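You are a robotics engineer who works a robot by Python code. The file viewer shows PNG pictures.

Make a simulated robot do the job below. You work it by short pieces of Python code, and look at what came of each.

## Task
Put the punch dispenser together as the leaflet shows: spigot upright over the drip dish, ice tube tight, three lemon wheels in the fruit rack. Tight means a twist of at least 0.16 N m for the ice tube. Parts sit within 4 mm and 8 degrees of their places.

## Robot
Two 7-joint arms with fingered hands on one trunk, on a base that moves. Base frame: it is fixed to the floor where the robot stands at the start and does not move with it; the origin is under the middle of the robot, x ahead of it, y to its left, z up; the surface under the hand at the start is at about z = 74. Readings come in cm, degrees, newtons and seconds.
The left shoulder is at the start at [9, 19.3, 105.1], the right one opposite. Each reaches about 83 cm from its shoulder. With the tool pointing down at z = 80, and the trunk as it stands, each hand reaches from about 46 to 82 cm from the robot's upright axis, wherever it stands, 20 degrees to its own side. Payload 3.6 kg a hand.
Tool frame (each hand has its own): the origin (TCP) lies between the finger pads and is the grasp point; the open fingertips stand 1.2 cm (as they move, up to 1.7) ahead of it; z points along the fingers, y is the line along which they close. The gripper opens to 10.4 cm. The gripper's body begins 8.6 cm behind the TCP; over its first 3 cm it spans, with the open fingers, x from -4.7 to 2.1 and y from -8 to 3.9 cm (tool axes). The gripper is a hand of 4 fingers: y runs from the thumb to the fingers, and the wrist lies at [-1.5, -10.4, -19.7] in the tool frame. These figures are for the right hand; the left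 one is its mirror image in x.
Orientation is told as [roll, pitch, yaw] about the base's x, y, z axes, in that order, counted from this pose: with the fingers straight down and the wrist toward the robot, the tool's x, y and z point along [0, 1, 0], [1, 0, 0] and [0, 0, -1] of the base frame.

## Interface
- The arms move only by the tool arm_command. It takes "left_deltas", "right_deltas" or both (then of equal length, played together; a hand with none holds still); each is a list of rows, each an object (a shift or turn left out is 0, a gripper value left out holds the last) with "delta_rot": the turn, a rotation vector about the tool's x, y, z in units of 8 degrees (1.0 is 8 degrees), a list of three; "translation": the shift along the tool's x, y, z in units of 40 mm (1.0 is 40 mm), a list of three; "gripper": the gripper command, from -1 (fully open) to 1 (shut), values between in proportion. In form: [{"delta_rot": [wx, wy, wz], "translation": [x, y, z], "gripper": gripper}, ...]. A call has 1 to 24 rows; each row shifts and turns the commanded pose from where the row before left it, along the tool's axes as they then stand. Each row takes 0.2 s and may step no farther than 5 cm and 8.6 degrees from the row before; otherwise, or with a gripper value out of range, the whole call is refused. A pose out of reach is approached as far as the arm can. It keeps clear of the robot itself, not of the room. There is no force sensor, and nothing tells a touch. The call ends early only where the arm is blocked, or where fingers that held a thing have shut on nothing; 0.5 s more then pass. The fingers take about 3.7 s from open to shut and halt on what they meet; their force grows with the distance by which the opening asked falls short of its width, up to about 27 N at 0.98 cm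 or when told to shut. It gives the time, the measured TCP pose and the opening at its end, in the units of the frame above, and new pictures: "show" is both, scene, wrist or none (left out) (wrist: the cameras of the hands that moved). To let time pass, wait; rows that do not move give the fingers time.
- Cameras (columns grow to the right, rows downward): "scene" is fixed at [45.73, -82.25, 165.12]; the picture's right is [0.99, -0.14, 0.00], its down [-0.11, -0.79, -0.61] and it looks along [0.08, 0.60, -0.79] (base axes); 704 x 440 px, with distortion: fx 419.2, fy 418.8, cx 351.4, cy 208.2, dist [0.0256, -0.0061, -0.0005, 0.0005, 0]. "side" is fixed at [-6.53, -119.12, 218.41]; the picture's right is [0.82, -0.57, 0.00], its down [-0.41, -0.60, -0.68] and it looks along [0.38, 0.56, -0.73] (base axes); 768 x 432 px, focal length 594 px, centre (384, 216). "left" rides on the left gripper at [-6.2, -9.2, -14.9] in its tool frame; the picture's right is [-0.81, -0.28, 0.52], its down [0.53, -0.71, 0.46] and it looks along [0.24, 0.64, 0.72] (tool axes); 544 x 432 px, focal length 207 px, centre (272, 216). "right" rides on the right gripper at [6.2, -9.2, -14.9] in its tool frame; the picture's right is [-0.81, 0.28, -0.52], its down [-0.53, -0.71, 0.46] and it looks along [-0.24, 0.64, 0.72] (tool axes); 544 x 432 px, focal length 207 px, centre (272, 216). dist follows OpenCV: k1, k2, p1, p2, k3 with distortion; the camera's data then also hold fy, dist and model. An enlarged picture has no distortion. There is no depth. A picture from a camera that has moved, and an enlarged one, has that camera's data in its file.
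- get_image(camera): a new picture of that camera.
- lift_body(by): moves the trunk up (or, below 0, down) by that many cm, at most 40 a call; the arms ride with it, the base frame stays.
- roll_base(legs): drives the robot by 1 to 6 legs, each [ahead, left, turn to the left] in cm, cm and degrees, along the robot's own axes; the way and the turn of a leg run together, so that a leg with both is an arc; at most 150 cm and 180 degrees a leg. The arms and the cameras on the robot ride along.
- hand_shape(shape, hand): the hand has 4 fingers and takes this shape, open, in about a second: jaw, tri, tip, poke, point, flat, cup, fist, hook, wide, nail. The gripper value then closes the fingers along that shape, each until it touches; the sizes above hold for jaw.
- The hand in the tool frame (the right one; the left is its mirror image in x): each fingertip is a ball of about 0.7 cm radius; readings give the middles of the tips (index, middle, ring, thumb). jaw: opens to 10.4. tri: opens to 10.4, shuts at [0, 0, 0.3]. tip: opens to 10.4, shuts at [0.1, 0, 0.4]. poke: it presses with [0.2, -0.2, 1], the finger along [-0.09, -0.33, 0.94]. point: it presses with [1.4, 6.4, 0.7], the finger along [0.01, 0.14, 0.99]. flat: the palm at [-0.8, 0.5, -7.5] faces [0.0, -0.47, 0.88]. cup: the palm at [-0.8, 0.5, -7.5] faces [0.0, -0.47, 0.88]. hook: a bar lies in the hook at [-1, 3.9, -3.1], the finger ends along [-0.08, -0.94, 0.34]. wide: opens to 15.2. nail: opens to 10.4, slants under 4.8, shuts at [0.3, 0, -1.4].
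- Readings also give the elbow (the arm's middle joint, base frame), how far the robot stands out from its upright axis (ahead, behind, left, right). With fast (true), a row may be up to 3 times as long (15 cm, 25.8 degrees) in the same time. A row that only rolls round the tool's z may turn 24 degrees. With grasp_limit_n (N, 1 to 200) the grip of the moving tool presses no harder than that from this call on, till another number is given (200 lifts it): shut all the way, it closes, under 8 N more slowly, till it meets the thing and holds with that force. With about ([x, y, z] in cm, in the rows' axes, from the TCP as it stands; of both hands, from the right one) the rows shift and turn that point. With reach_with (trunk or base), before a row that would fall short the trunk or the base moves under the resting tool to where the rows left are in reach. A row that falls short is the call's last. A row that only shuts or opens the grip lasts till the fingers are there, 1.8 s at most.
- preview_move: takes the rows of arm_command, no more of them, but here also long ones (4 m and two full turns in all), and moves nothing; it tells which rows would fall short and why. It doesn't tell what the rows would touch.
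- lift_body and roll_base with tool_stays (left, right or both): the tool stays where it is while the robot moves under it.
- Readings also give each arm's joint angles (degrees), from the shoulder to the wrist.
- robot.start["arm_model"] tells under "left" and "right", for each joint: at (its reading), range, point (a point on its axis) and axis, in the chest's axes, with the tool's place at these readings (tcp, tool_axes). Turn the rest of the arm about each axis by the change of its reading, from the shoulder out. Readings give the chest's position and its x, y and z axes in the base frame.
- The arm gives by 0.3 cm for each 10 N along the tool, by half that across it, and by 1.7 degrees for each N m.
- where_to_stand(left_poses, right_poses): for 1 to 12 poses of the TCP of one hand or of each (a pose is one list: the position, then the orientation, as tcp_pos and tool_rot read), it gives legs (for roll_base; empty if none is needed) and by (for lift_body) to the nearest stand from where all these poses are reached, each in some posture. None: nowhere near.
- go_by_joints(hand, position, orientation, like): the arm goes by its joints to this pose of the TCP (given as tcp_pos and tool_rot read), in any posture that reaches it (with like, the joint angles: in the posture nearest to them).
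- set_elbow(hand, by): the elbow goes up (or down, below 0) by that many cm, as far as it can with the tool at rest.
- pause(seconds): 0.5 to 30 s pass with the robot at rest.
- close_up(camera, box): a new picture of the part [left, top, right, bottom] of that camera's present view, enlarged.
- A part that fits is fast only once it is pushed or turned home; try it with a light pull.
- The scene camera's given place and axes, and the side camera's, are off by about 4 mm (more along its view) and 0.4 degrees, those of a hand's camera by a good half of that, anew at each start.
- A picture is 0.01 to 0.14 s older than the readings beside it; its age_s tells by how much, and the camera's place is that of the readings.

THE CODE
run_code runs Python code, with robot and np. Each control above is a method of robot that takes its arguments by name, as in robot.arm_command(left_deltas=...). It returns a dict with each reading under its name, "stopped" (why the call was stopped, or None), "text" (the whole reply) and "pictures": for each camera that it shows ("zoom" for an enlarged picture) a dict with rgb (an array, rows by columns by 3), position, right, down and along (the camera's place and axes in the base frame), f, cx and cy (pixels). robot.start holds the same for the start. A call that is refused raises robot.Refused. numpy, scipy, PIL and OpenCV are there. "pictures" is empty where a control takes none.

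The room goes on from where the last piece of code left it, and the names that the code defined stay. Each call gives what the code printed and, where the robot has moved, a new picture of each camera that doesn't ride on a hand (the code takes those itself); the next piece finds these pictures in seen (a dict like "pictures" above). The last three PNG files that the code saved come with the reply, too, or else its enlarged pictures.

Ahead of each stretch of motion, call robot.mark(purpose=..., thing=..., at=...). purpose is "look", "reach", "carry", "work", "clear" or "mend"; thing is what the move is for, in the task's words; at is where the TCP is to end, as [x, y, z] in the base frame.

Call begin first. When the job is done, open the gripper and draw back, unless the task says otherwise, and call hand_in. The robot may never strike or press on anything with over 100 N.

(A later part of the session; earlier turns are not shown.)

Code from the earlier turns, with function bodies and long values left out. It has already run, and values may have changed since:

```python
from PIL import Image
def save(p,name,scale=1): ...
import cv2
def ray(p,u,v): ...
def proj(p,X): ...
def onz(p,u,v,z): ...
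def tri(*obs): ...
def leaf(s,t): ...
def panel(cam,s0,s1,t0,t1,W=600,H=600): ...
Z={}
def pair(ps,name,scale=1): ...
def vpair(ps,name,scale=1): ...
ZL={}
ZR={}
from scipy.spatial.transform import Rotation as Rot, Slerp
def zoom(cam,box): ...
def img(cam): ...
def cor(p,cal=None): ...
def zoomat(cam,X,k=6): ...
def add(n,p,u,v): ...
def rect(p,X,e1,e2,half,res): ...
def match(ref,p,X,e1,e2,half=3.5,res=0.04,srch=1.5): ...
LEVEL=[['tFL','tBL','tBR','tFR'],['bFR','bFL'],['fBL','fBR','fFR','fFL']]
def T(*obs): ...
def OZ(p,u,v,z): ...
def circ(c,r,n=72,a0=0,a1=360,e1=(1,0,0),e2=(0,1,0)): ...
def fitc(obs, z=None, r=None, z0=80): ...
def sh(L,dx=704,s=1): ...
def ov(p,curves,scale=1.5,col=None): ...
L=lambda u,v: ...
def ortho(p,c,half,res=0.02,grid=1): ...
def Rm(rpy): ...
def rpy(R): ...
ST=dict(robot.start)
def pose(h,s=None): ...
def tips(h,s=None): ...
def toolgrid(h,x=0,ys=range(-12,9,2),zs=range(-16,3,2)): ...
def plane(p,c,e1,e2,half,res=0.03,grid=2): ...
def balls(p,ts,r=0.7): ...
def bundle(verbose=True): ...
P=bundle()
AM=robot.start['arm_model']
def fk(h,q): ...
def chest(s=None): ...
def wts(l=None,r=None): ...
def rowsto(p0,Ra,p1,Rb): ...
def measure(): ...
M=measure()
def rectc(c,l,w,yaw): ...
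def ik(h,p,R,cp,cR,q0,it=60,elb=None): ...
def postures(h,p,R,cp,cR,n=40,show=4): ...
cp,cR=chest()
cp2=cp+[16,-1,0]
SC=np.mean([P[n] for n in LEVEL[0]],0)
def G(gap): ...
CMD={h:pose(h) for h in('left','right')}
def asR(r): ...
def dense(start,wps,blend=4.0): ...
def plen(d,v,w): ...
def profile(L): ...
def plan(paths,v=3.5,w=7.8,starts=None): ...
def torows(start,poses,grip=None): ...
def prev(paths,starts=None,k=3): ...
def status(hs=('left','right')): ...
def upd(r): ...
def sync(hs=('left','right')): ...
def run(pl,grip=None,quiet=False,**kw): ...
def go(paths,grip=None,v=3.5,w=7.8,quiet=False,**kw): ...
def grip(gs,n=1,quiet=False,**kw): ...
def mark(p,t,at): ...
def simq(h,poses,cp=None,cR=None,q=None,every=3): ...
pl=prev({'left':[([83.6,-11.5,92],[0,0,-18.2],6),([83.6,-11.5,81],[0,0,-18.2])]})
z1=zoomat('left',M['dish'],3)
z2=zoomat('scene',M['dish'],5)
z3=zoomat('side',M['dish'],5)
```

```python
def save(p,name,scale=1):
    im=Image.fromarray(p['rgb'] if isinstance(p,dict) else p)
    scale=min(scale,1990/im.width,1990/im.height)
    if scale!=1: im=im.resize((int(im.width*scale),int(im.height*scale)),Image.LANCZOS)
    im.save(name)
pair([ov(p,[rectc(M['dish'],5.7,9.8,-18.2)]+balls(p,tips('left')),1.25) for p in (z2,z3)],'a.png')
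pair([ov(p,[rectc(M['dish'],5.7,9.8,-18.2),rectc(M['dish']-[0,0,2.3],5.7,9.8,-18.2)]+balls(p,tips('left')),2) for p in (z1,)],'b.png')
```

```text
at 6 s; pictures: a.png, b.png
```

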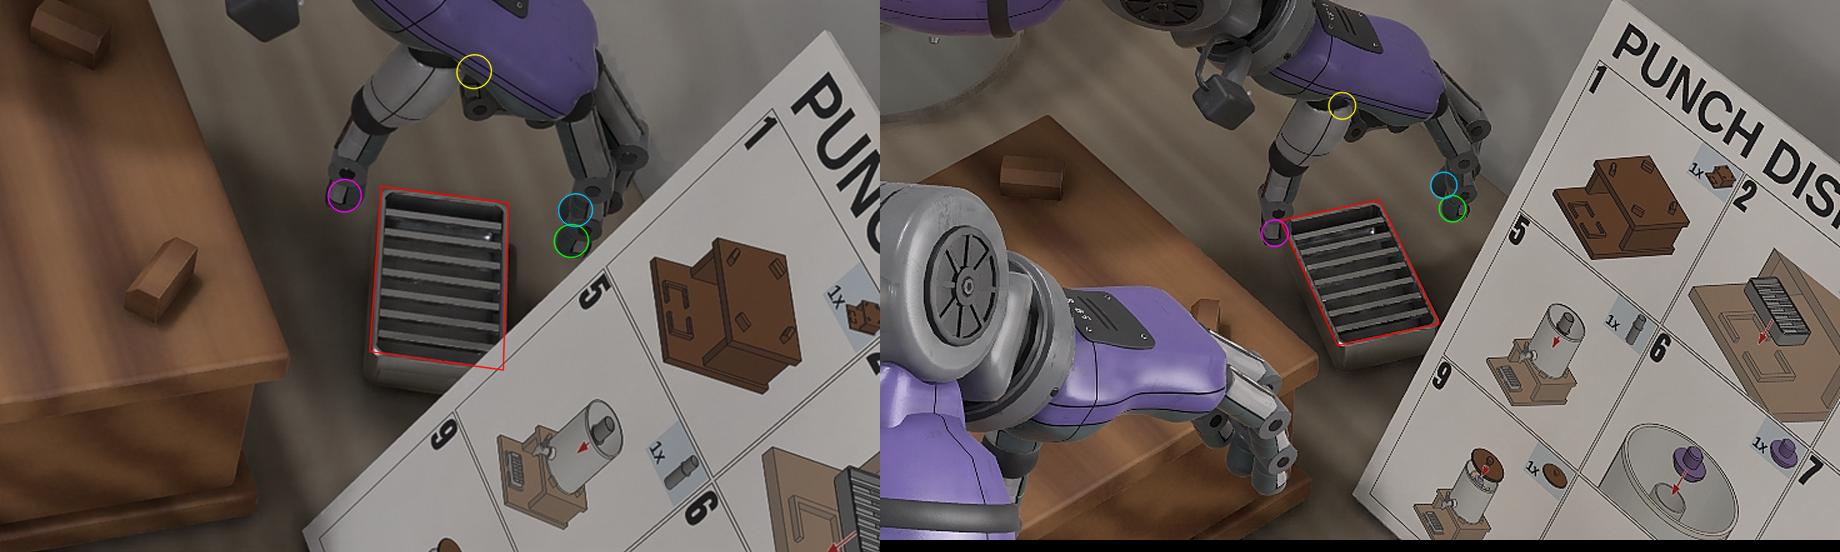

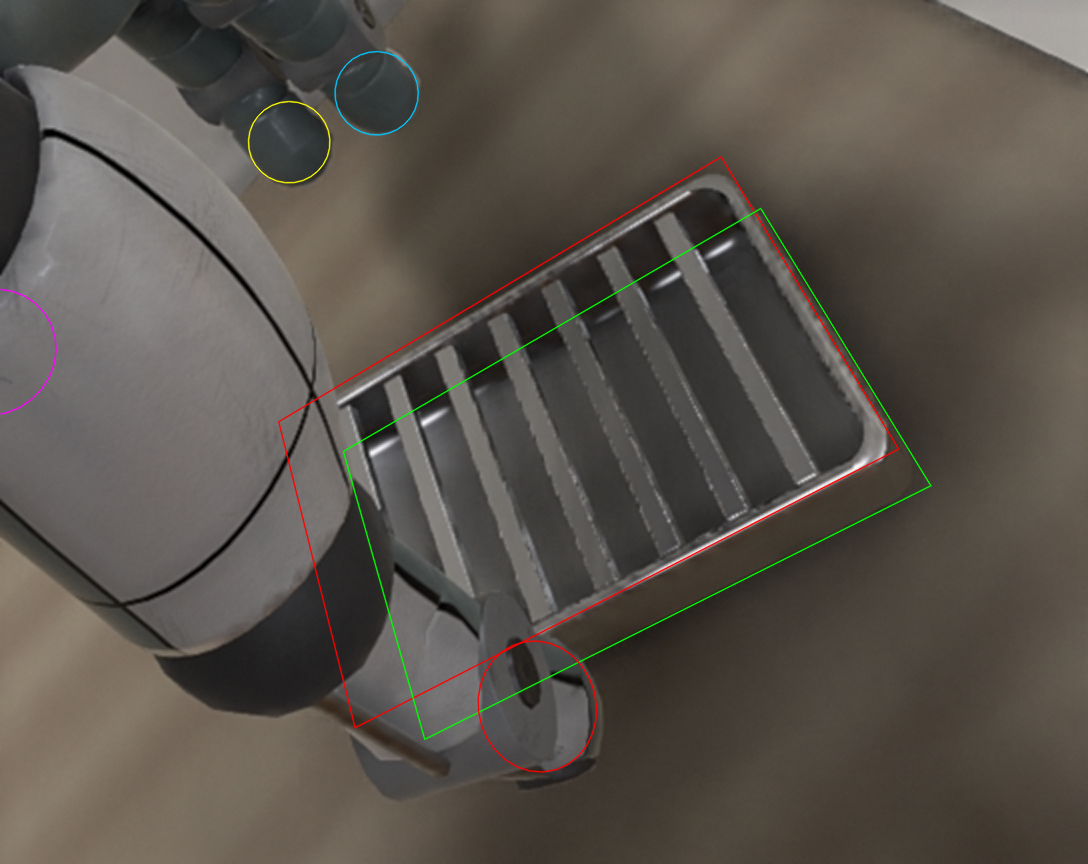

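```python
go({'left':[([83.55,-11.55,75.95],[0,0,-18.0])]},v=2.5,quiet=True)
grip({'left':1},grasp_limit_n=10)
z1=zoomat('left',M['dish'],2.5);z2=zoomat('scene',M['dish'],5);z3=zoomat('side',M['dish'],5)
dc=np.array([83.55,-11.55,76.4])
pair([ov(p,[rectc(dc,5.6,9.8,-18.2)]+balls(p,tips('left')),1) for p in (z1,z2,z3)],'a.png')
```

```text
extra: {"left joints allow a turn about the tool's z of": [20.0, -30.0]}
extra: {"left joints allow a turn about the tool's z of": [20.0, -30.0]}
left [83.66, -11.51, 75.97] [0.0, 0.0, -18.0] cmd [ 83.55 -11.55  75.95] [  0.   0. -18.] gap 5.22 
   q [113.2, -4.9, -83.4, 36.2, 59.2, -51.5, 30.0] elbow [50.83, 9.63, 98.89] 
   tips [[-0.98, 3.4, 0.39], [0.82, 3.32, 0.42], [2.45, -0.59, -5.99], [0.0, -3.49, 0.36]]
at 9 s; pictures: scene, side, a.png
```

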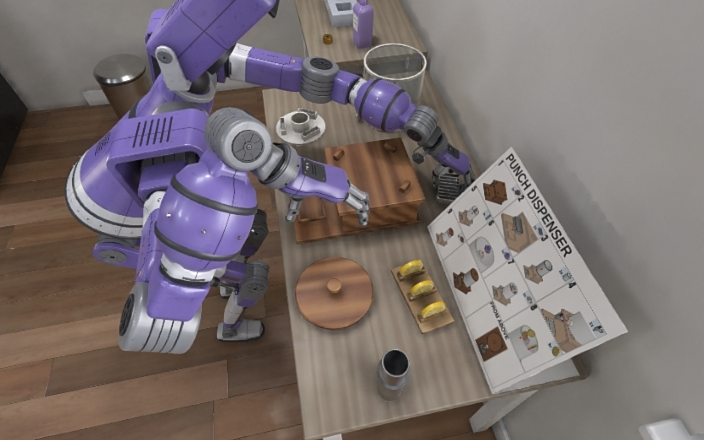

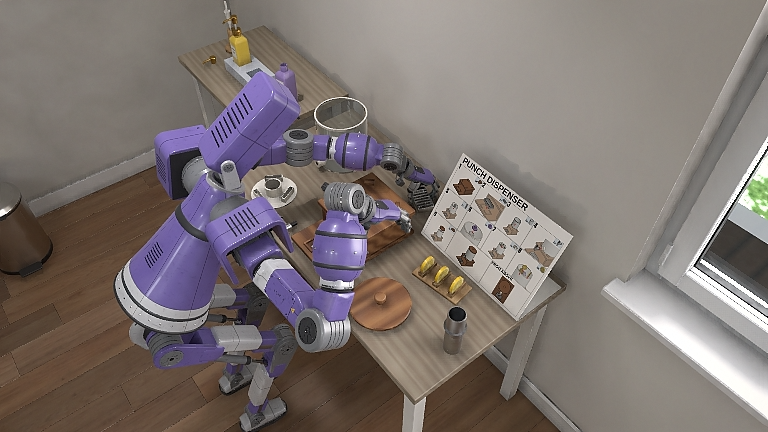

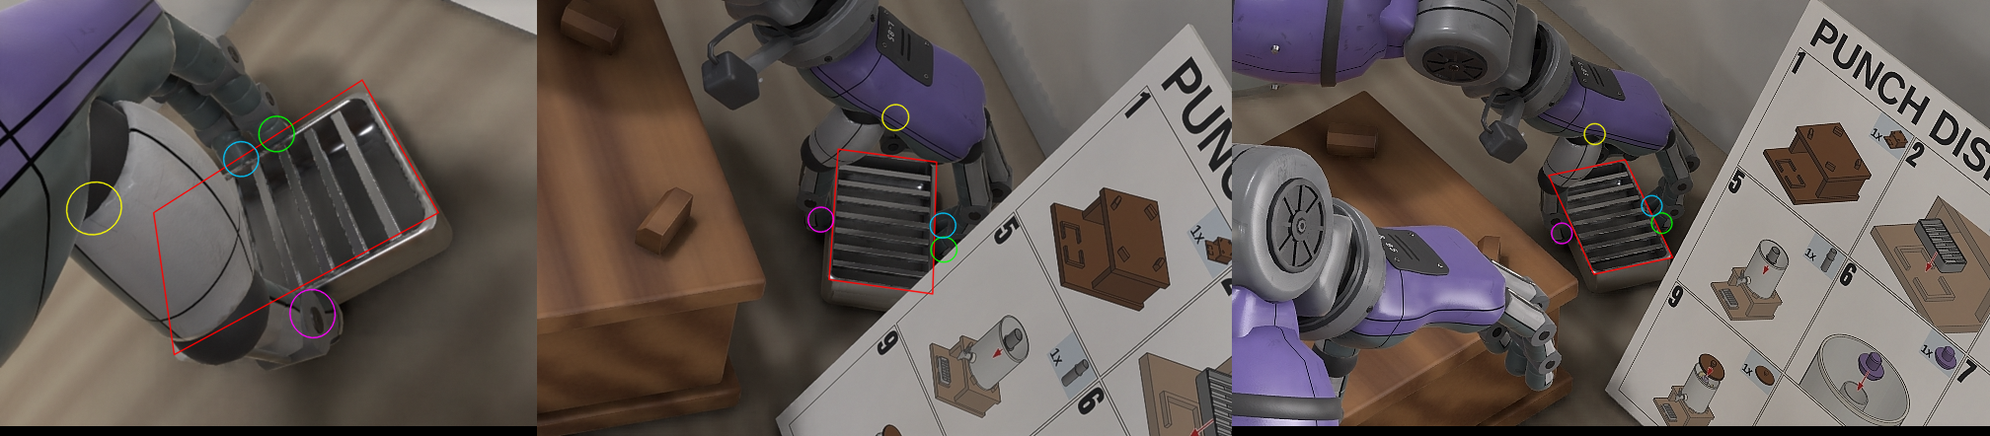

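```python
p_,R_=pose('left')
a=zoomat('scene',p_+[0,0,4],6);b=zoomat('side',p_+[0,0,4],6)
pair([plane(q,p_+R_[:,0]*0.8,R_[:,1],R_[:,2],11,0.03,1) for q in(a,b)],'a.png')
```

```text
at 9 s; pictures: a.png
```

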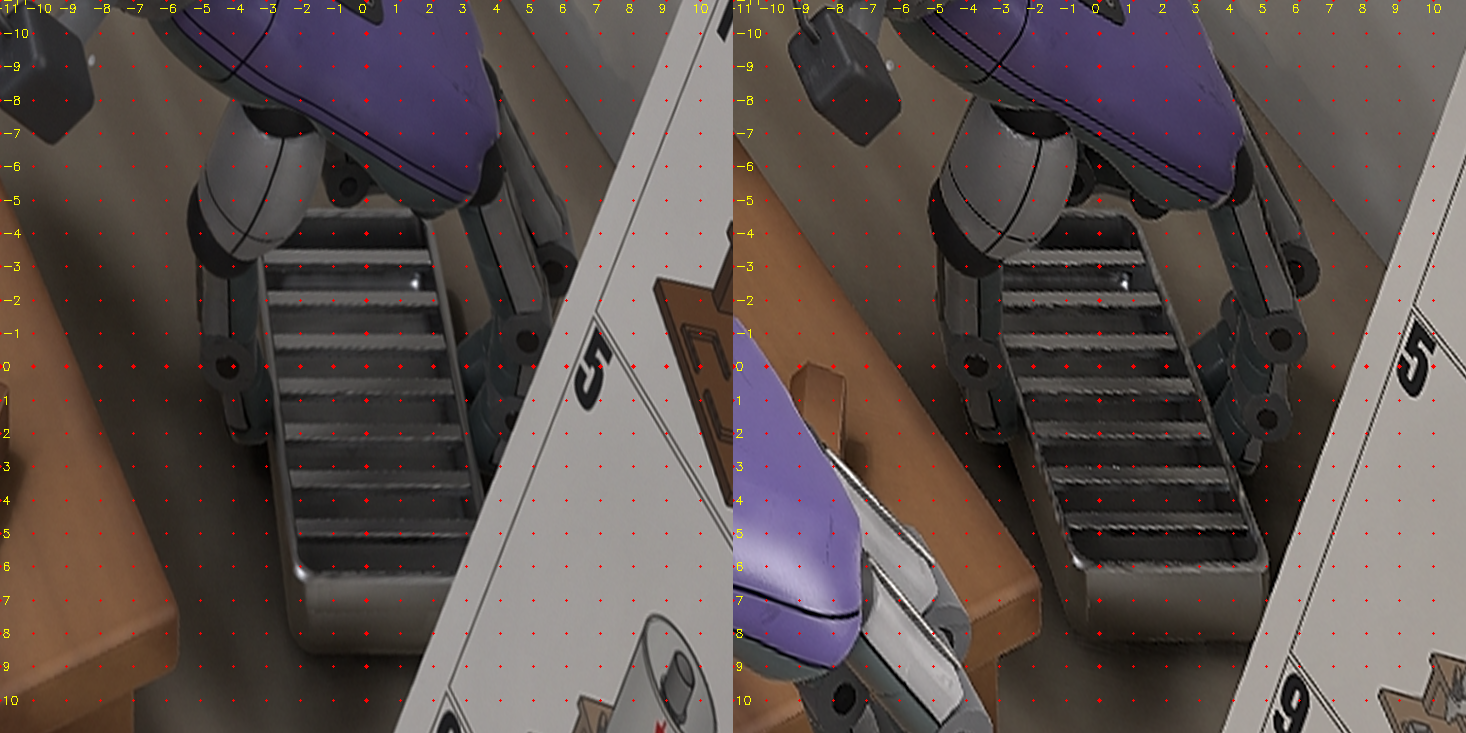

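```python
YAW=3.6
pl=prev({'left':[([83.55,-11.55,90.5],[0,0,-18],5),([43.7,-12.33,90.5],[0,0,YAW],2.0),([43.8,-12.33,81],[0,0,YAW],1),([44.2,-12.3,79.1],[0,0,YAW])]})
simq('left',pl['left'],every=2)
```

```text
20 rows: ['every row is in reach']
0 [ 84. -12.  77.] [114.  -4. -83.  39.  59. -53.  31.] elb [ 51.  10. 100.] wr [74. -7. 97.] 
2 [ 84. -12.  84.] [120.  -2. -81.  43.  62. -60.  31.] elb [ 52.  11. 103.] wr [ 74.  -7. 103.] 
4 [ 82. -12.  90.] [125.   1. -80.  53.  63. -68.  37.] elb [ 52.  13. 106.] wr [ 72.  -7. 109.] 
6 [ 75. -12.  90.] [126.   9. -81.  77.  59. -77.  56.] elb [ 52.  17. 106.] wr [ 65.  -8. 110.] 
8 [ 68. -12.  90.] [126.  13. -82.  95.  57. -87.  72.] elb [ 52.  19. 106.] wr [ 58.  -9. 110.] 
10 [ 61. -12.  90.] [127.  12. -82. 109.  57. -97.  87.] elb [ 52.  19. 106.] wr [ 51.  -9. 110.] 
12 [ 54. -12.  90.] [ 127.    9.  -81.  120.   60. -107.  102.] elb [ 52.  17. 106.] wr [ 44. -10. 110.] 
14 [ 47. -12.  90.] [ 130.    2.  -82.  128.   67. -115.  120.] elb [ 52.  14. 108.] wr [ 37. -11. 110.] 
16 [ 44. -12.  87.] [ 131.   -3.  -90.  132.   68. -114.  134.] elb [ 51.  11. 108.] wr [ 33. -11. 106.] 
18 [ 44. -12.  80.] [ 126.   -3. -101.  131.   58. -109.  136.] elb [ 52.  11. 105.] wr [ 33. -11. 100.] 
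19 [ 44. -12.  79.] [ 125.   -3. -103.  131.   56. -108.  136.] elb [ 52.  11. 104.] wr [ 34. -11.  99.]
at 9 s; pictures: scene, side
```

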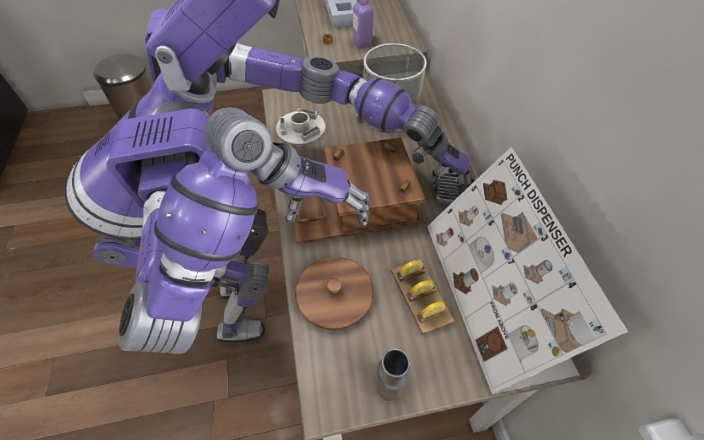

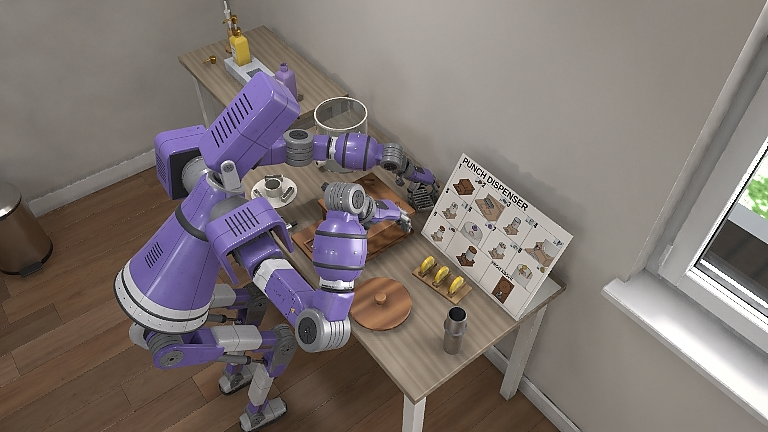

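```python
FR=np.array([44.76,-12.26,76.8])
mark('carry','drip dish',[44.76,-12.26,77.6])
run(pl)
p_,R_=pose('left')
z1=zoomat('left',p_+[0,0,-1],2.5);z2=zoomat('scene',FR,6);z3=zoomat('right',FR+[0,0,2],5)
cv=[rectc(p_+[0,0,0.4],5.6,9.8,YAW),rectc(p_+[0,0,-1.8],5.6,9.8,YAW),rectc(FR,6.03,10.2,YAW)]
pair([ov(p,cv,1.7) for p in (z1,z3)],'a.png');pair([ov(z2,cv,1.7)],'b.png')
```

```text
extra: {"left joints allow a turn about the tool's z of": [100.0, -40.0]}
left [44.3, -12.24, 79.37] [0.1, 0.1, 3.7] cmd [ 44.2 -12.3  79.1] [0.  0.  3.6] gap 5.16 
   q [122.5, -2.2, -102.0, 130.6, 54.5, -109.7, 134.4] elbow [51.36, 11.29, 102.79] 
   tips [[-0.82, 3.23, 0.35], [0.88, 3.33, 0.42], [2.46, -0.28, -6.44], [0.06, -3.6, 0.34]]
at 13 s; pictures: scene, side, a.png, b.png
```

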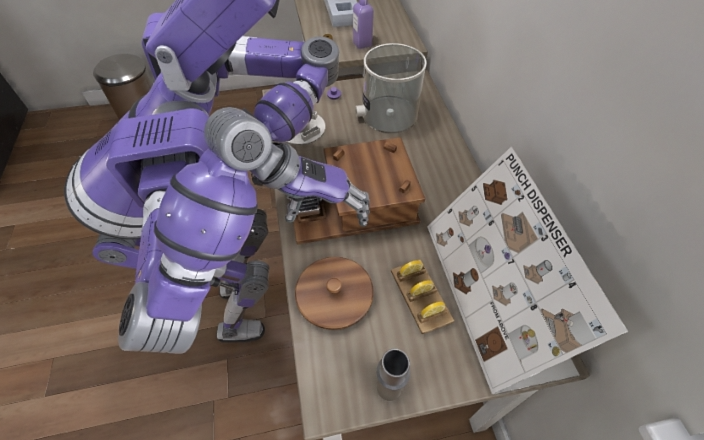

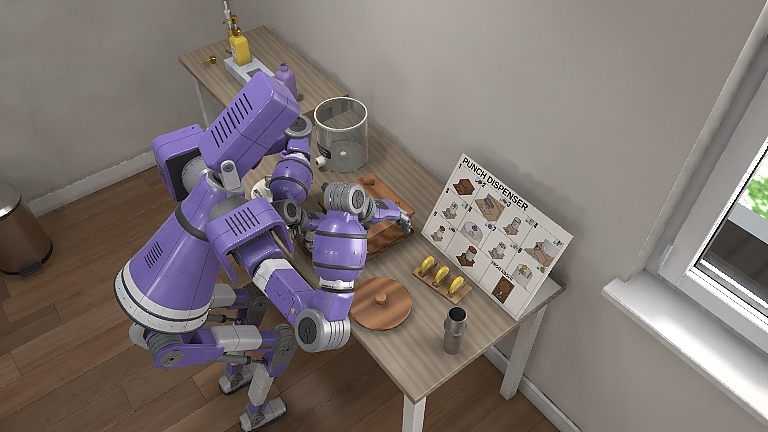

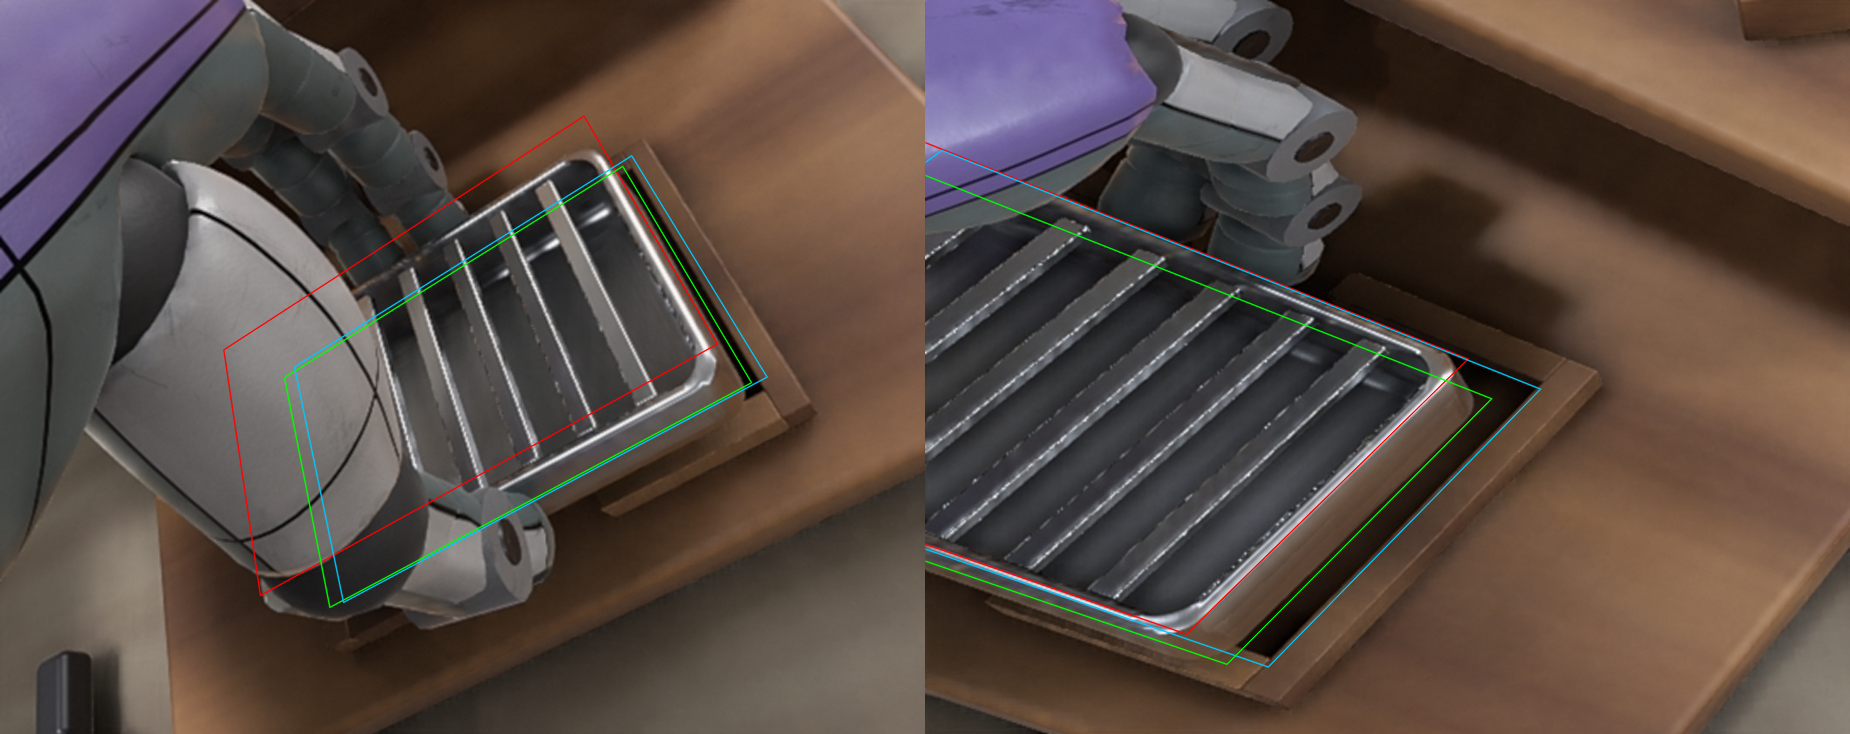

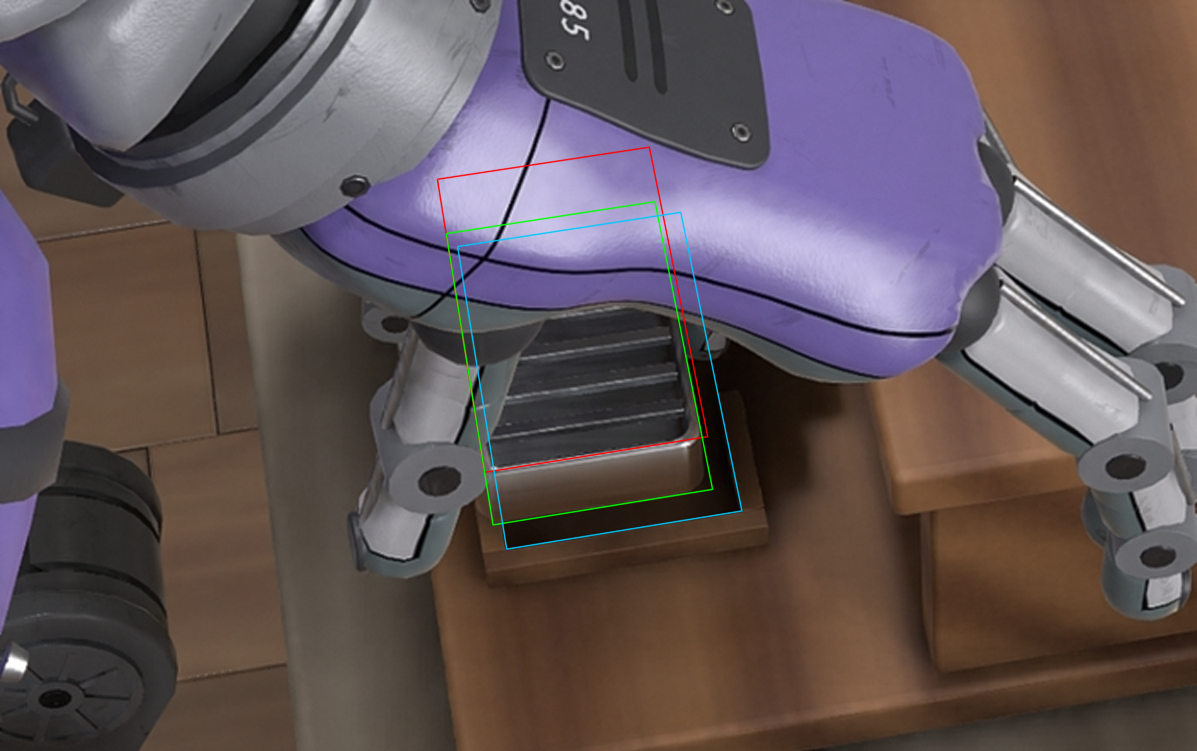

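```python
def upd(r):
    ST.update({k:v for k,v in r.items() if k!='pictures'})
    if r['stopped']: print('STOPPED:',r['stopped'])
    ex=[k for k in r if k not in robot.start and 'allow a turn' not in k]
    if ex: print('extra:',{k:r[k] for k in ex})
    return r
go({'left':[([44.86,-12.31,78.6],[0,0,YAW],0.1),([44.86,-12.31,77.48],[0,0,YAW])]},v=0.6)
p_,R_=pose('left')
z1=zoomat('left',p_+[0,0,-1],2.5);z2=zoomat('scene',FR,6);z3=zoomat('right',FR+[0,0,2],5)
cv=[rectc(FR+[0,0,1.4],5.6,9.8,YAW)]
pair([ov(p,cv,1.2) for p in (z1,z3,z2)],'a.png')
```

```text
left [44.97, -12.2, 77.86] [-0.1, -0.1, 3.6] cmd [ 44.86 -12.31  77.48] [0.  0.  3.6] gap 5.16 
   q [119.9, -1.4, -103.6, 129.2, 50.6, -109.2, 132.6] elbow [51.22, 11.73, 101.46] 
   tips [[-0.82, 3.23, 0.35], [0.9, 3.22, 0.41], [2.46, -0.28, -6.44], [0.06, -3.6, 0.34]]
at 14 s; pictures: scene, side, a.png
```

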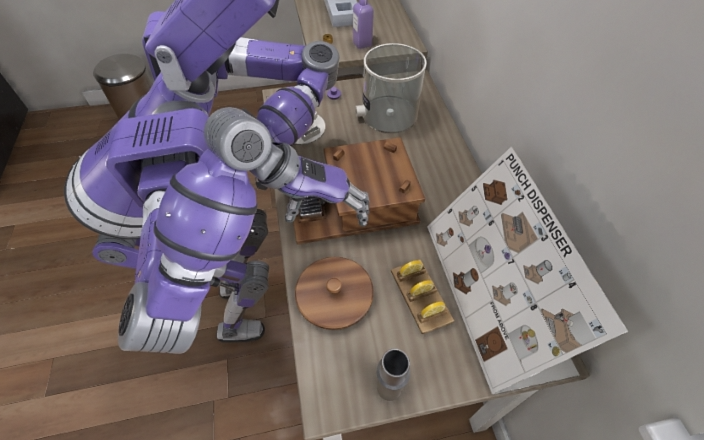

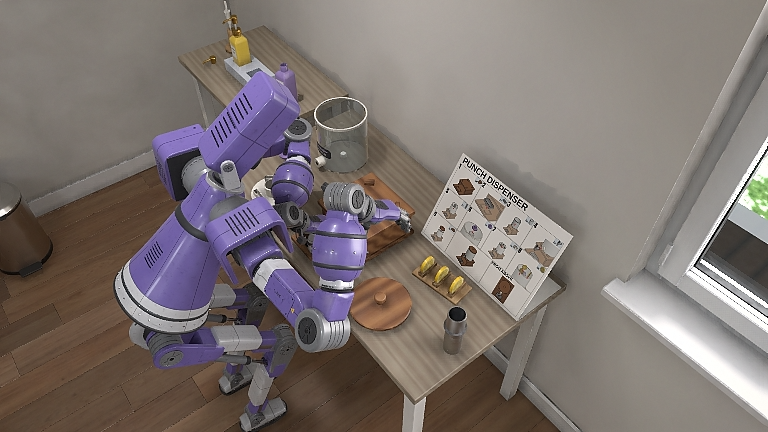

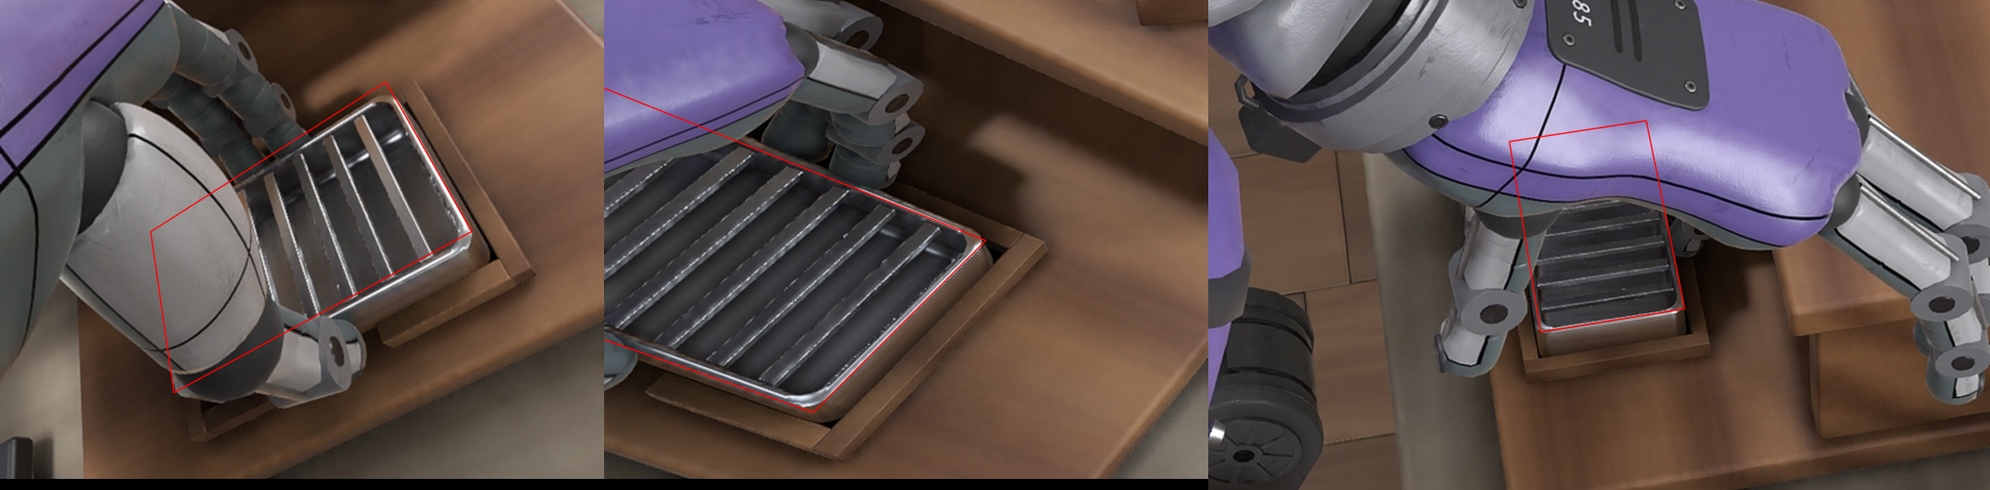

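```python
mark('clear','drip dish',[43,-8,92])
pl=prev({'left':[([44.5,-12.3,78.8],[0,0,YAW],0.3),([43.2,-12,79.8],[0,0,YAW],0.8),([43,-7,91],[0,0,-10])]})
grip({'left':G(6.4)})
go({'left':[([44.5,-12.3,78.8],[0,0,YAW],0.3),([43.2,-12,79.8],[0,0,YAW],0.8),([43,-7,89],[0,0,-10])]},v=1.5)
mark('reach','jar',[73.6,31.1,92.5])
upd(robot.lift_body(by=15));sync();status();print(ST['chest position'],ST['chest axes'],ST['stands out'],ST['trunk travel left (down, up)'])
z2=zoomat('scene',FR,6);z3=zoomat('left',FR+[0,0,2],5)
pair([ov(p,cv,1.2) for p in (z3,z2)],'a.png')
```

```text
6 rows: ["left hand would fall short: row 4, 5, 6 (row 4: the arm would meet the robot's body; short by 1.3 cm and 1.0 degrees; the last pose is in reach with the trunk moved by 15.0 cm; with reach_with the robot looks for a place from which the rows are in reach)"]
left [44.93, -12.34, 77.46] [0.0, 0.0, 3.6] cmd [ 44.86 -12.31  77.48] [0.  0.  3.6] gap 6.36 
   q [119.6, -1.4, -103.9, 129.0, 50.4, -109.0, 132.6] elbow [51.38, 11.81, 101.4] 
   tips [[-0.86, 4.09, 0.35], [0.92, 3.93, 0.36], [2.47, -0.63, -5.53], [-0.06, -3.98, 0.32]]
extra: {'left hand out of reach, approached as far as the arm can': "row 8 (row 8: the arm would meet the robot's body; short by 0.4 cm and 1.0 degrees)"}
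left [43.16, -8.77, 85.85] [-0.1, 0.1, -5.4] cmd [43. -7. 89.] [  0.   0. -10.] gap 6.36 
   q [141.7, 5.1, -97.7, 142.7, 67.7, -98.2, 132.5] elbow [50.66, 14.92, 113.38] 
   tips [[-0.82, 3.9, 0.48], [0.92, 3.93, 0.36], [2.47, -0.63, -5.53], [-0.06, -3.98, 0.32]]
left [43.09, -8.64, 100.75] [0.0, 0.1, -5.2] cmd [ 43.09  -8.64 100.75] [-0.   0.1 -5.2] gap 6.36 
   q [110.8, 9.8, -85.4, 139.6, 56.8, -114.9, 115.2] elbow [48.97, 17.7, 117.83] 
   tips [[-0.82, 3.9, 0.48], [0.92, 3.93, 0.36], [2.47, -0.63, -5.53], [-0.06, -3.98, 0.32]]
right [47.68, -39.95, 122.77] [0.0, 0.1, 0.1] cmd [ 47.68 -39.95 122.77] [-0.   0.1  0.1] gap 10.38 
   q [45.4, 94.4, 26.9, 120.3, 98.7, -96.4, 32.4] elbow [18.93, -54.26, 124.06] 
   tips [[0.49, 5.82, 0.33], [-1.04, 5.89, 0.5], [-2.79, 5.96, 0.0], [0.01, -5.98, 0.27]]
[16.03, -4.01, 120.66] [[0.9026, 0.0001, -0.4305], [-0.0001, 1.0, 0.0], [0.4305, 0.0, 0.9026]] [44.4, 26.0, 28.6, 57.0] [-43.0, 10.6]
at 21 s; pictures: scene, side, a.png
```

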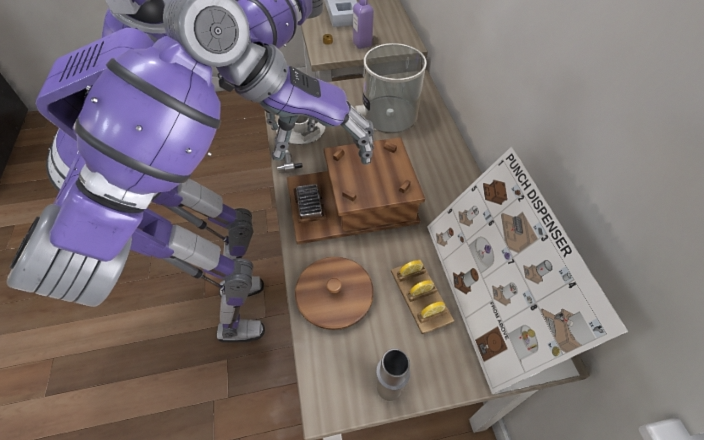

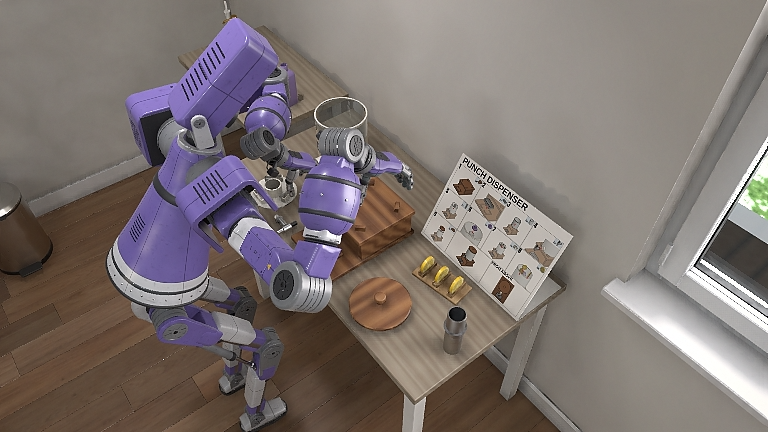

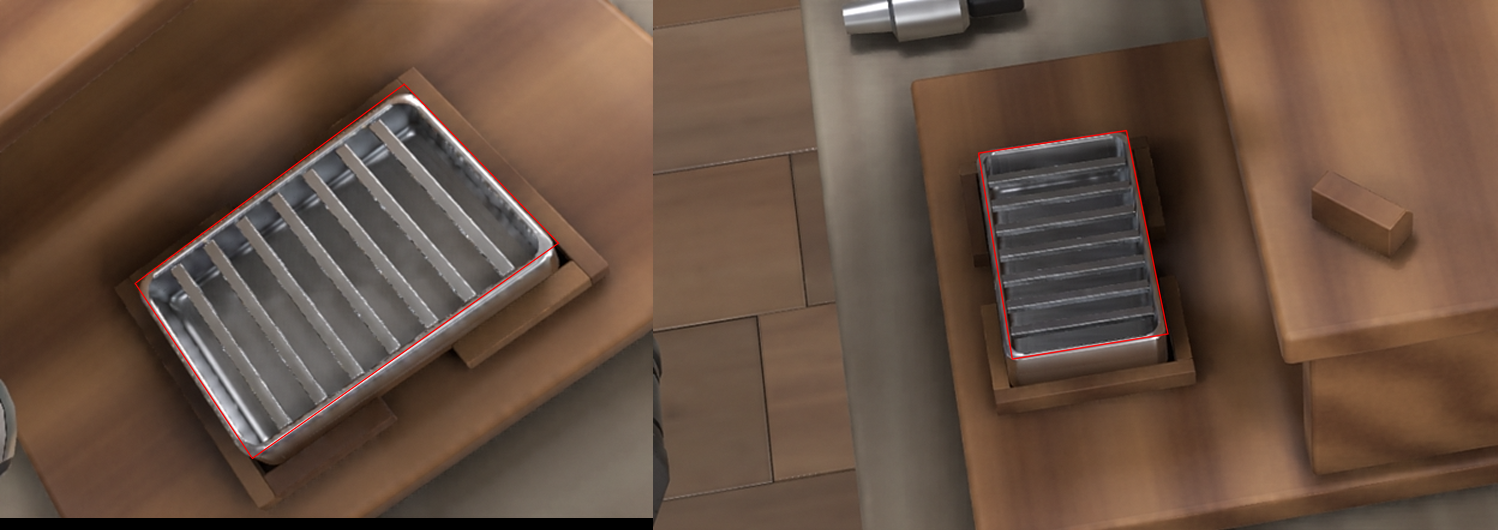

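```python
def prev(paths,starts=None,strict=False,v=3.5,w=7.8):
    pl=plan(paths,v,w,starts=starts);st=starts or CMD
    n=len(next(iter(pl.values())));idx=sorted(set(np.linspace(0,n-1,min(24,n)).round().astype(int)))
    r=robot.preview_move(**{h+'_deltas':torows(st[h],[pl[h][i] for i in idx]) for h in pl})
    print(n,'rows:',[l for l in r['text'].split('\n') if 'fingertips' not in l])
    if strict and 'fall short' in r['text']: raise RuntimeError('preview short')
    return pl
def run(pl,grip=None,quiet=False,**kw):
    grip=grip or {};rows={h:torows(CMD[h],pl[h],grip.get(h)) for h in pl};n=len(next(iter(rows.values())))
    nc=-(-n//24);cuts=np.linspace(0,n,nc+1).round().astype(int)
    for a,b in zip(cuts,cuts[1:]):
        r=upd(robot.arm_command(**{h+'_deltas':rows[h][a:b] for h in rows},**kw))
        if r['stopped'] or 'out of reach' in r['text']:
            print(r['text']);sync(pl.keys());raise RuntimeError('stopped')
        for h in pl: CMD[h]=pl[h][b-1]
    if not quiet: status(pl.keys())
def go(paths,grip=None,v=3.5,w=7.8,quiet=False,**kw): run(prev(paths,strict=True,v=v,w=w),grip,quiet,**kw)
def ez(a): return np.array([np.cos(np.radians(a)),np.sin(np.radians(a)),0])
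UP=np.array([0,0,1.])
JC=np.array([73.62,22.38,0]);JYAW=1.6;SC=np.array([61.52,-11.23,0]);RW=8.78
def jarw(c,z,yaw,bl=4,b=0):
    return (c+UP*z+RW*ez(yaw+90)-b,[0,0,yaw-90],bl),(c+UP*z+RW*ez(yaw-90)-b,[0,0,yaw+90],bl)
def both(ws): return {'left':[w[0] for w in ws],'right':[w[1] for w in ws]}
def spR(s,u,w,t):
    y=-u;z=-w*np.cos(np.radians(t))+s*np.sin(np.radians(t));return np.array([np.cross(y,z),y,z]).T
Rp=spR(ez(92.8),ez(2.8),UP,12);Rf=spR(ez(YAW),UP,ez(YAW+90),12)
cp,cR=chest()
for b in([6,7,0],):
    b=np.array(b)
    W=both([jarw(JC,102,JYAW,4,b),jarw(JC,92.5,JYAW,0,b),jarw(JC,107,JYAW,3,b),jarw(SC,107,YAW,3,b),jarw(SC,103.3,YAW,0,b)])
    pl=prev(W);simq('left',pl['left'],every=5);simq('right',pl['right'],every=5)
    postures('right',jarw(JC,100,JYAW)[1][0],Rm([0,0,90]),cp+b,cR)
    postures('left',[39.7,5.5,75.8],Rp,cp+b,cR)
    postures('left',[46,-12.2,88.4],Rf,cp+b,cR)
    postures('left',[49,-12,88.4],Rf,cp+b,cR)
```

```text
35 rows: ['right hand would fall short: row 10, 11, 12, 13, 14, 15, 16, 17, 18, 19 (row 10: joint 2 at its end (1 is at the shoulder); short by 3.0 cm and 5.0 degrees; another posture of the arm reaches the last pose; with reach_with the robot looks for a place from which the rows are in reach)']
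0 [ 44.  -8. 101.] [ 111.   14.  -85.  141.   56. -112.  111.] elb [ 49.  20. 118.] wr [ 34.  -5. 121.] 
5 [ 52.   4. 101.] [111.  56. -82. 137.  64. -69.  48.] elb [ 38.  39. 118.] wr [ 45.  11. 121.] 
10 [ 61.  16. 102.] [109.  63. -79. 101. 108. -64. -33.] elb [ 35.  42. 119.] wr [ 59.  26. 121.] 
15 [67. 24. 95.] [104.  50. -78.  62. 118. -82. -80.] elb [ 40.  37. 116.] wr [ 69.  35. 115.] 
20 [ 67.  24. 105.] [114.  50. -77.  62. 119. -90. -74.] elb [ 40.  37. 120.] wr [ 69.  35. 124.] 
25 [ 63.  11. 107.] [115.  50. -77.  90. 117. -77. -48.] elb [ 40.  37. 120.] wr [ 64.  22. 127.] 
30 [ 57.  -3. 107.] [118.  38. -81. 104. 108. -65. -22.] elb [ 44.  32. 122.] wr [ 58.   7. 127.] 
34 [ 55.  -9. 103.] [117.  30. -86. 106.  99. -58. -12.] elb [ 46.  28. 121.] wr [ 56.   1. 123.] 
0 [ 48. -39. 122.] [ 44.  96.  26. 121. 100. -93.  32.] elb [ 19. -54. 125.] wr [ 38. -41. 142.] 
5 [ 54. -25. 116.] [ 13. 119.  32. 124. 112. -52.  19.] elb [ 24. -50. 135.] wr [ 46. -31. 136.] 
10 [ 61. -10. 109.] [-22. 141.  52. 108. 124. -37.  -7.] elb [ 38. -41. 136.] wr [ 57. -20. 129.] 
15 [ 67.   5. 103.] [-52. 147.  74.  83. 115. -45. -25.] elb [ 46. -38. 120.] wr [ 67. -18. 122.] FAIL
20 [68.  7. 99.] [-66. 147.  85.  94. 109. -43. -36.] elb [ 46. -38. 120.] wr [ 62. -15. 127.] FAIL
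25 [ 65.  -3. 107.] [-59. 147.  93.  83. 115. -65. -37.] elb [ 44. -38. 128.] wr [ 65. -18. 126.] FAIL
30 [ 59. -19. 107.] [-56. 125.  91.  97. 124. -74. -52.] elb [ 38. -47. 123.] wr [ 61. -30. 127.] 
34 [ 56. -27. 103.] [-60. 113.  90. 101. 125. -76. -63.] elb [ 33. -51. 121.] wr [ 58. -37. 123.] 
right [ 73.87  13.6  100.  ] [ 0.  0. 90.] 17
   margin 30 [110.   7. -78.  59. 104. -68. -43.] elbow [ 55. -17. 117.] wrist [ 75.   3. 120.]
   margin 26 [100.   3. -59.  59.  85. -79. -42.] elbow [ 54. -16. 113.] wrist [ 75.   3. 120.]
   margin 26 [ 99.   3. -57.  59.  83. -80. -42.] elbow [ 54. -15. 113.] wrist [ 75.   3. 120.]
   margin 25 [ 98.   2. -54.  59.  80. -81. -42.] elbow [ 54. -15. 112.] wrist [ 75.   3. 120.]
left [39.7  5.5 75.8] [ -12.    0. -177.] 9
   margin 28 [  82.   16. -101.  102.   92.  -87.  -86.] elbow [ 49.  28. 102.] wrist [50.  0. 95.]
   margin 13 [  68.   17.  -85.  102.   80. -102.  -87.] elbow [45. 29. 97.] wrist [50.  0. 95.]
   margin 10 [  65.   17.  -82.  102.   78. -105.  -88.] elbow [44. 29. 96.] wrist [50.  0. 95.]
   margin 4 [  59.   16.  -75.  102.   73. -111.  -89.] elbow [41. 28. 95.] wrist [50.  0. 95.]
code25:35: UserWarning: Gimbal lock detected. Setting third angle to zero since it is not possible to uniquely determine all angles.
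  postures('left',[46,-12.2,88.4],Rf,cp+b,cR)
left [ 46.  -12.2  88.4] [-106.   90.    0.] 25
   margin 13 [ 19.  14. -49. 131.  24. -66. 158.] elbow [22. 28. 89.] wrist [39.  6. 99.]
   margin 13 [ 14.   9. -44. 131.  24. -69. 151.] elbow [20. 25. 89.] wrist [39.  6. 99.]
   margin 13 [  66.   30.  -94.  131.   12.  -49. -146.] elbow [42. 35. 98.] wrist [39.  6. 99.]
   margin 13 [  57.   30.  -85.  131.   16.  -51. -157.] elbow [39. 35. 95.] wrist [39.  6. 99.]
code25:36: UserWarning: Gimbal lock detected. Setting third angle to zero since it is not possible to uniquely determine all angles.
  postures('left',[49,-12,88.4],Rf,cp+b,cR)
left [ 49.  -12.   88.4] [-106.   90.    0.] 24
   margin 17 [  72.   30.  -95.  127.   17.  -45. -145.] elbow [ 44.  35. 100.] wrist [42.  7. 99.]
   margin 17 [ 20.  10. -43. 127.  29. -69. 152.] elbow [23. 26. 89.] wrist [42.  7. 99.]
   margin 17 [  69.   30.  -92.  127.   18.  -45. -149.] elbow [43. 36. 99.] wrist [42.  7. 99.]
   margin 17 [  76.   30.  -99.  127.   15.  -44. -140.] elbow [ 45.  35. 101.] wrist [42.  7. 99.]
at 21 s; pictures: scene, side
```

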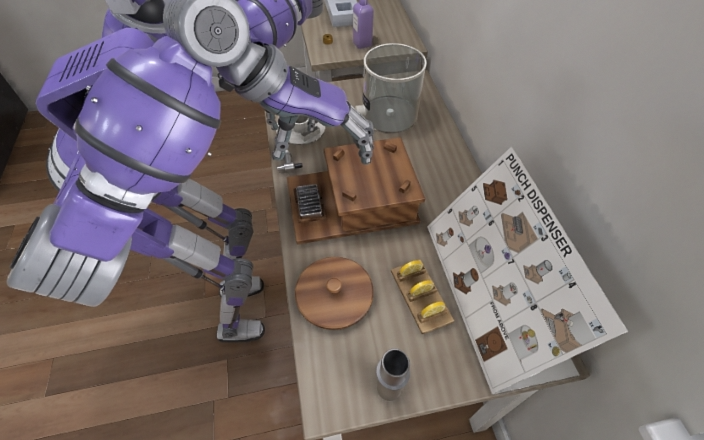

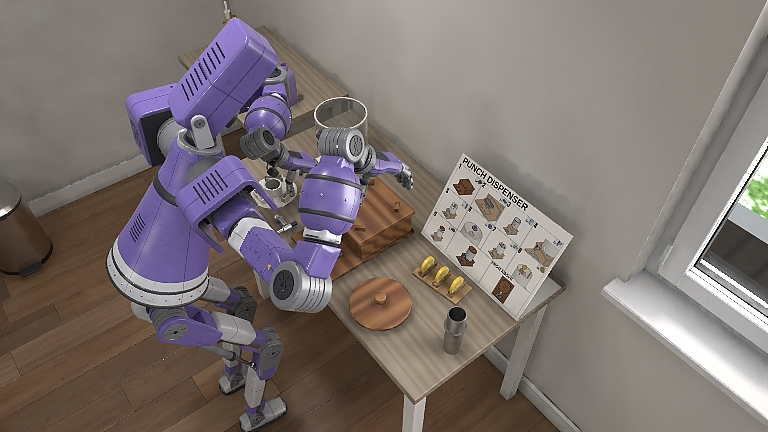

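```python
import warnings;warnings.filterwarnings('ignore')
def jpath(h,q1,n=6):
    cp,cR=chest();q0=np.array(ST[h+'_joint angles'])
    for t in np.linspace(0,1,n+1):
        x,R,pts,ax=fk(h,q0+(np.array(q1)-q0)*t);print((cp+cR@x).round(0),rpy(cR@R).round(0),'elb',(cp+cR@pts[3]).round(0),'wr',(cp+cR@pts[5]).round(0))
def gj(h,p,r,like):
    r_=rpy(r) if np.shape(r)==(3,3) else r
    upd(robot.go_by_joints(hand=h,position=[float(a) for a in p],orientation=[float(a) for a in r_],like=[float(a) for a in like]));CMD[h]=(np.array(p,float),asR(r));status([h])
mark('reach','jar',jarw(JC,92.5,JYAW)[0][0])
upd(robot.roll_base(legs=[[6,7,0]]));print(ST['robot x, y, heading'],ST['chest position'])
upd(robot.hand_shape(shape='tri',hand='right'));sync()
wl,wr=jarw(JC,98.5,JYAW)
go({'left':[(wl[0]+[-4,-3,2.5],wl[1]),wl],'right':[CMD['right']]},grip={'left':G(3.6),'right':G(3.6)})
cp,cR=chest();q1,e,_=ik('right',wr[0],Rm(wr[1]),cp,cR,[100,3,-59,59,85,-79,-42]);jpath('right',q1)
```

```text
[17.51, 3.33, 0.2] [21.91, 2.98, 120.64]
14 rows: ['every row is in reach']
left [73.46, 31.1, 98.55] [-0.2, -0.3, -88.5] cmd [73.37 31.16 98.5 ] [  0.    0.  -88.4] gap 3.55 
   q [107.3, 49.9, -77.8, 61.3, 119.0, -84.9, -78.5] elbow [45.82, 44.34, 117.15] 
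   tips [[-0.9, 2.4, 0.38], [0.89, 2.53, 0.37], [2.47, -0.69, -5.5], [0.01, -2.55, 0.28]]
right [53.68, -32.87, 122.99] [0.0, 0.0, 0.1] cmd [ 53.68 -32.86 122.99] [0.  0.  0.1] gap 3.53 
   q [45.4, 94.7, 27.0, 120.1, 98.8, -96.2, 32.3] elbow [25.14, -47.31, 124.24] 
   tips [[0.91, 2.55, 0.33], [-0.74, 2.51, 0.33], [-2.49, -0.77, -5.52], [-0.03, -2.57, 0.3]]
[ 54. -33. 123.] [-0. -0.  0.] elb [ 25. -47. 124.] wr [ 43. -34. 143.]
[ 59. -34. 117.] [13. -0.  9.] elb [ 29. -47. 117.] wr [ 49. -41. 136.]
[ 65. -30. 111.] [22. -3. 20.] elb [ 34. -44. 111.] wr [ 57. -42. 128.]
[ 71. -22. 106.] [25. -6. 35.] elb [ 41. -39. 107.] wr [ 66. -37. 122.]
[ 74. -10. 102.] [22. -9. 53.] elb [ 47. -32. 107.] wr [ 73. -25. 118.]
[ 75.   3. 100.] [13. -8. 72.] elb [ 52. -24. 109.] wr [ 76. -11. 117.]
[74. 14. 98.] [-0.  0. 92.] elb [ 54. -15. 112.] wr [ 76.   3. 118.]
at 26 s; pictures: scene, side
```

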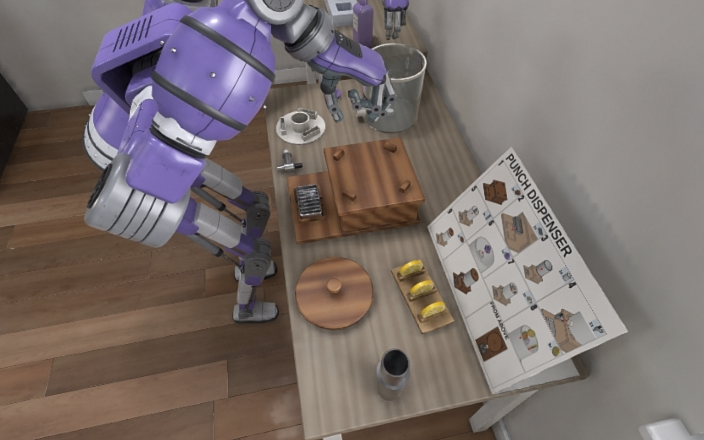

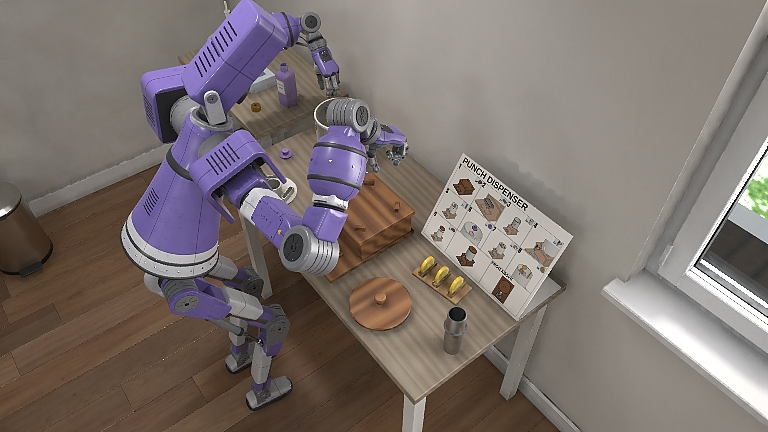

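```python
mark('reach','jar',jarw(JC,92.5,JYAW)[1][0])
gj('right',wr[0]+[0,0,2],wr[1],q1)
a=img('left');b=img('right');c=zoomat('scene',JC+UP*88,4);d=zoomat('side',JC+UP*88,4)
cv=[circ(JC+UP*94.25,9.05),circ(JC+UP*74.2,9),[JC+UP*76.4]]
pair([ov(p,cv,1.8) for p in(a,b)],'a.png');pair([ov(p,cv+balls(p,tips('left'))+balls(p,tips('right')),1.3) for p in(c,d)],'b.png')
```

```text
right [73.89, 13.63, 100.51] [-0.1, 0.1, 91.7] cmd [ 73.87  13.6  100.5 ] [ 0.   0.  91.6] gap 3.51 
   q [101.1, 2.6, -58.7, 57.2, 86.0, -79.6, -44.0] elbow [54.64, -15.1, 113.3] 
   tips [[0.91, 2.55, 0.33], [-0.74, 2.51, 0.33], [-2.49, -0.77, -5.52], [-0.03, -2.57, 0.3]]
at 30 s; pictures: scene, side, a.png, b.png
```

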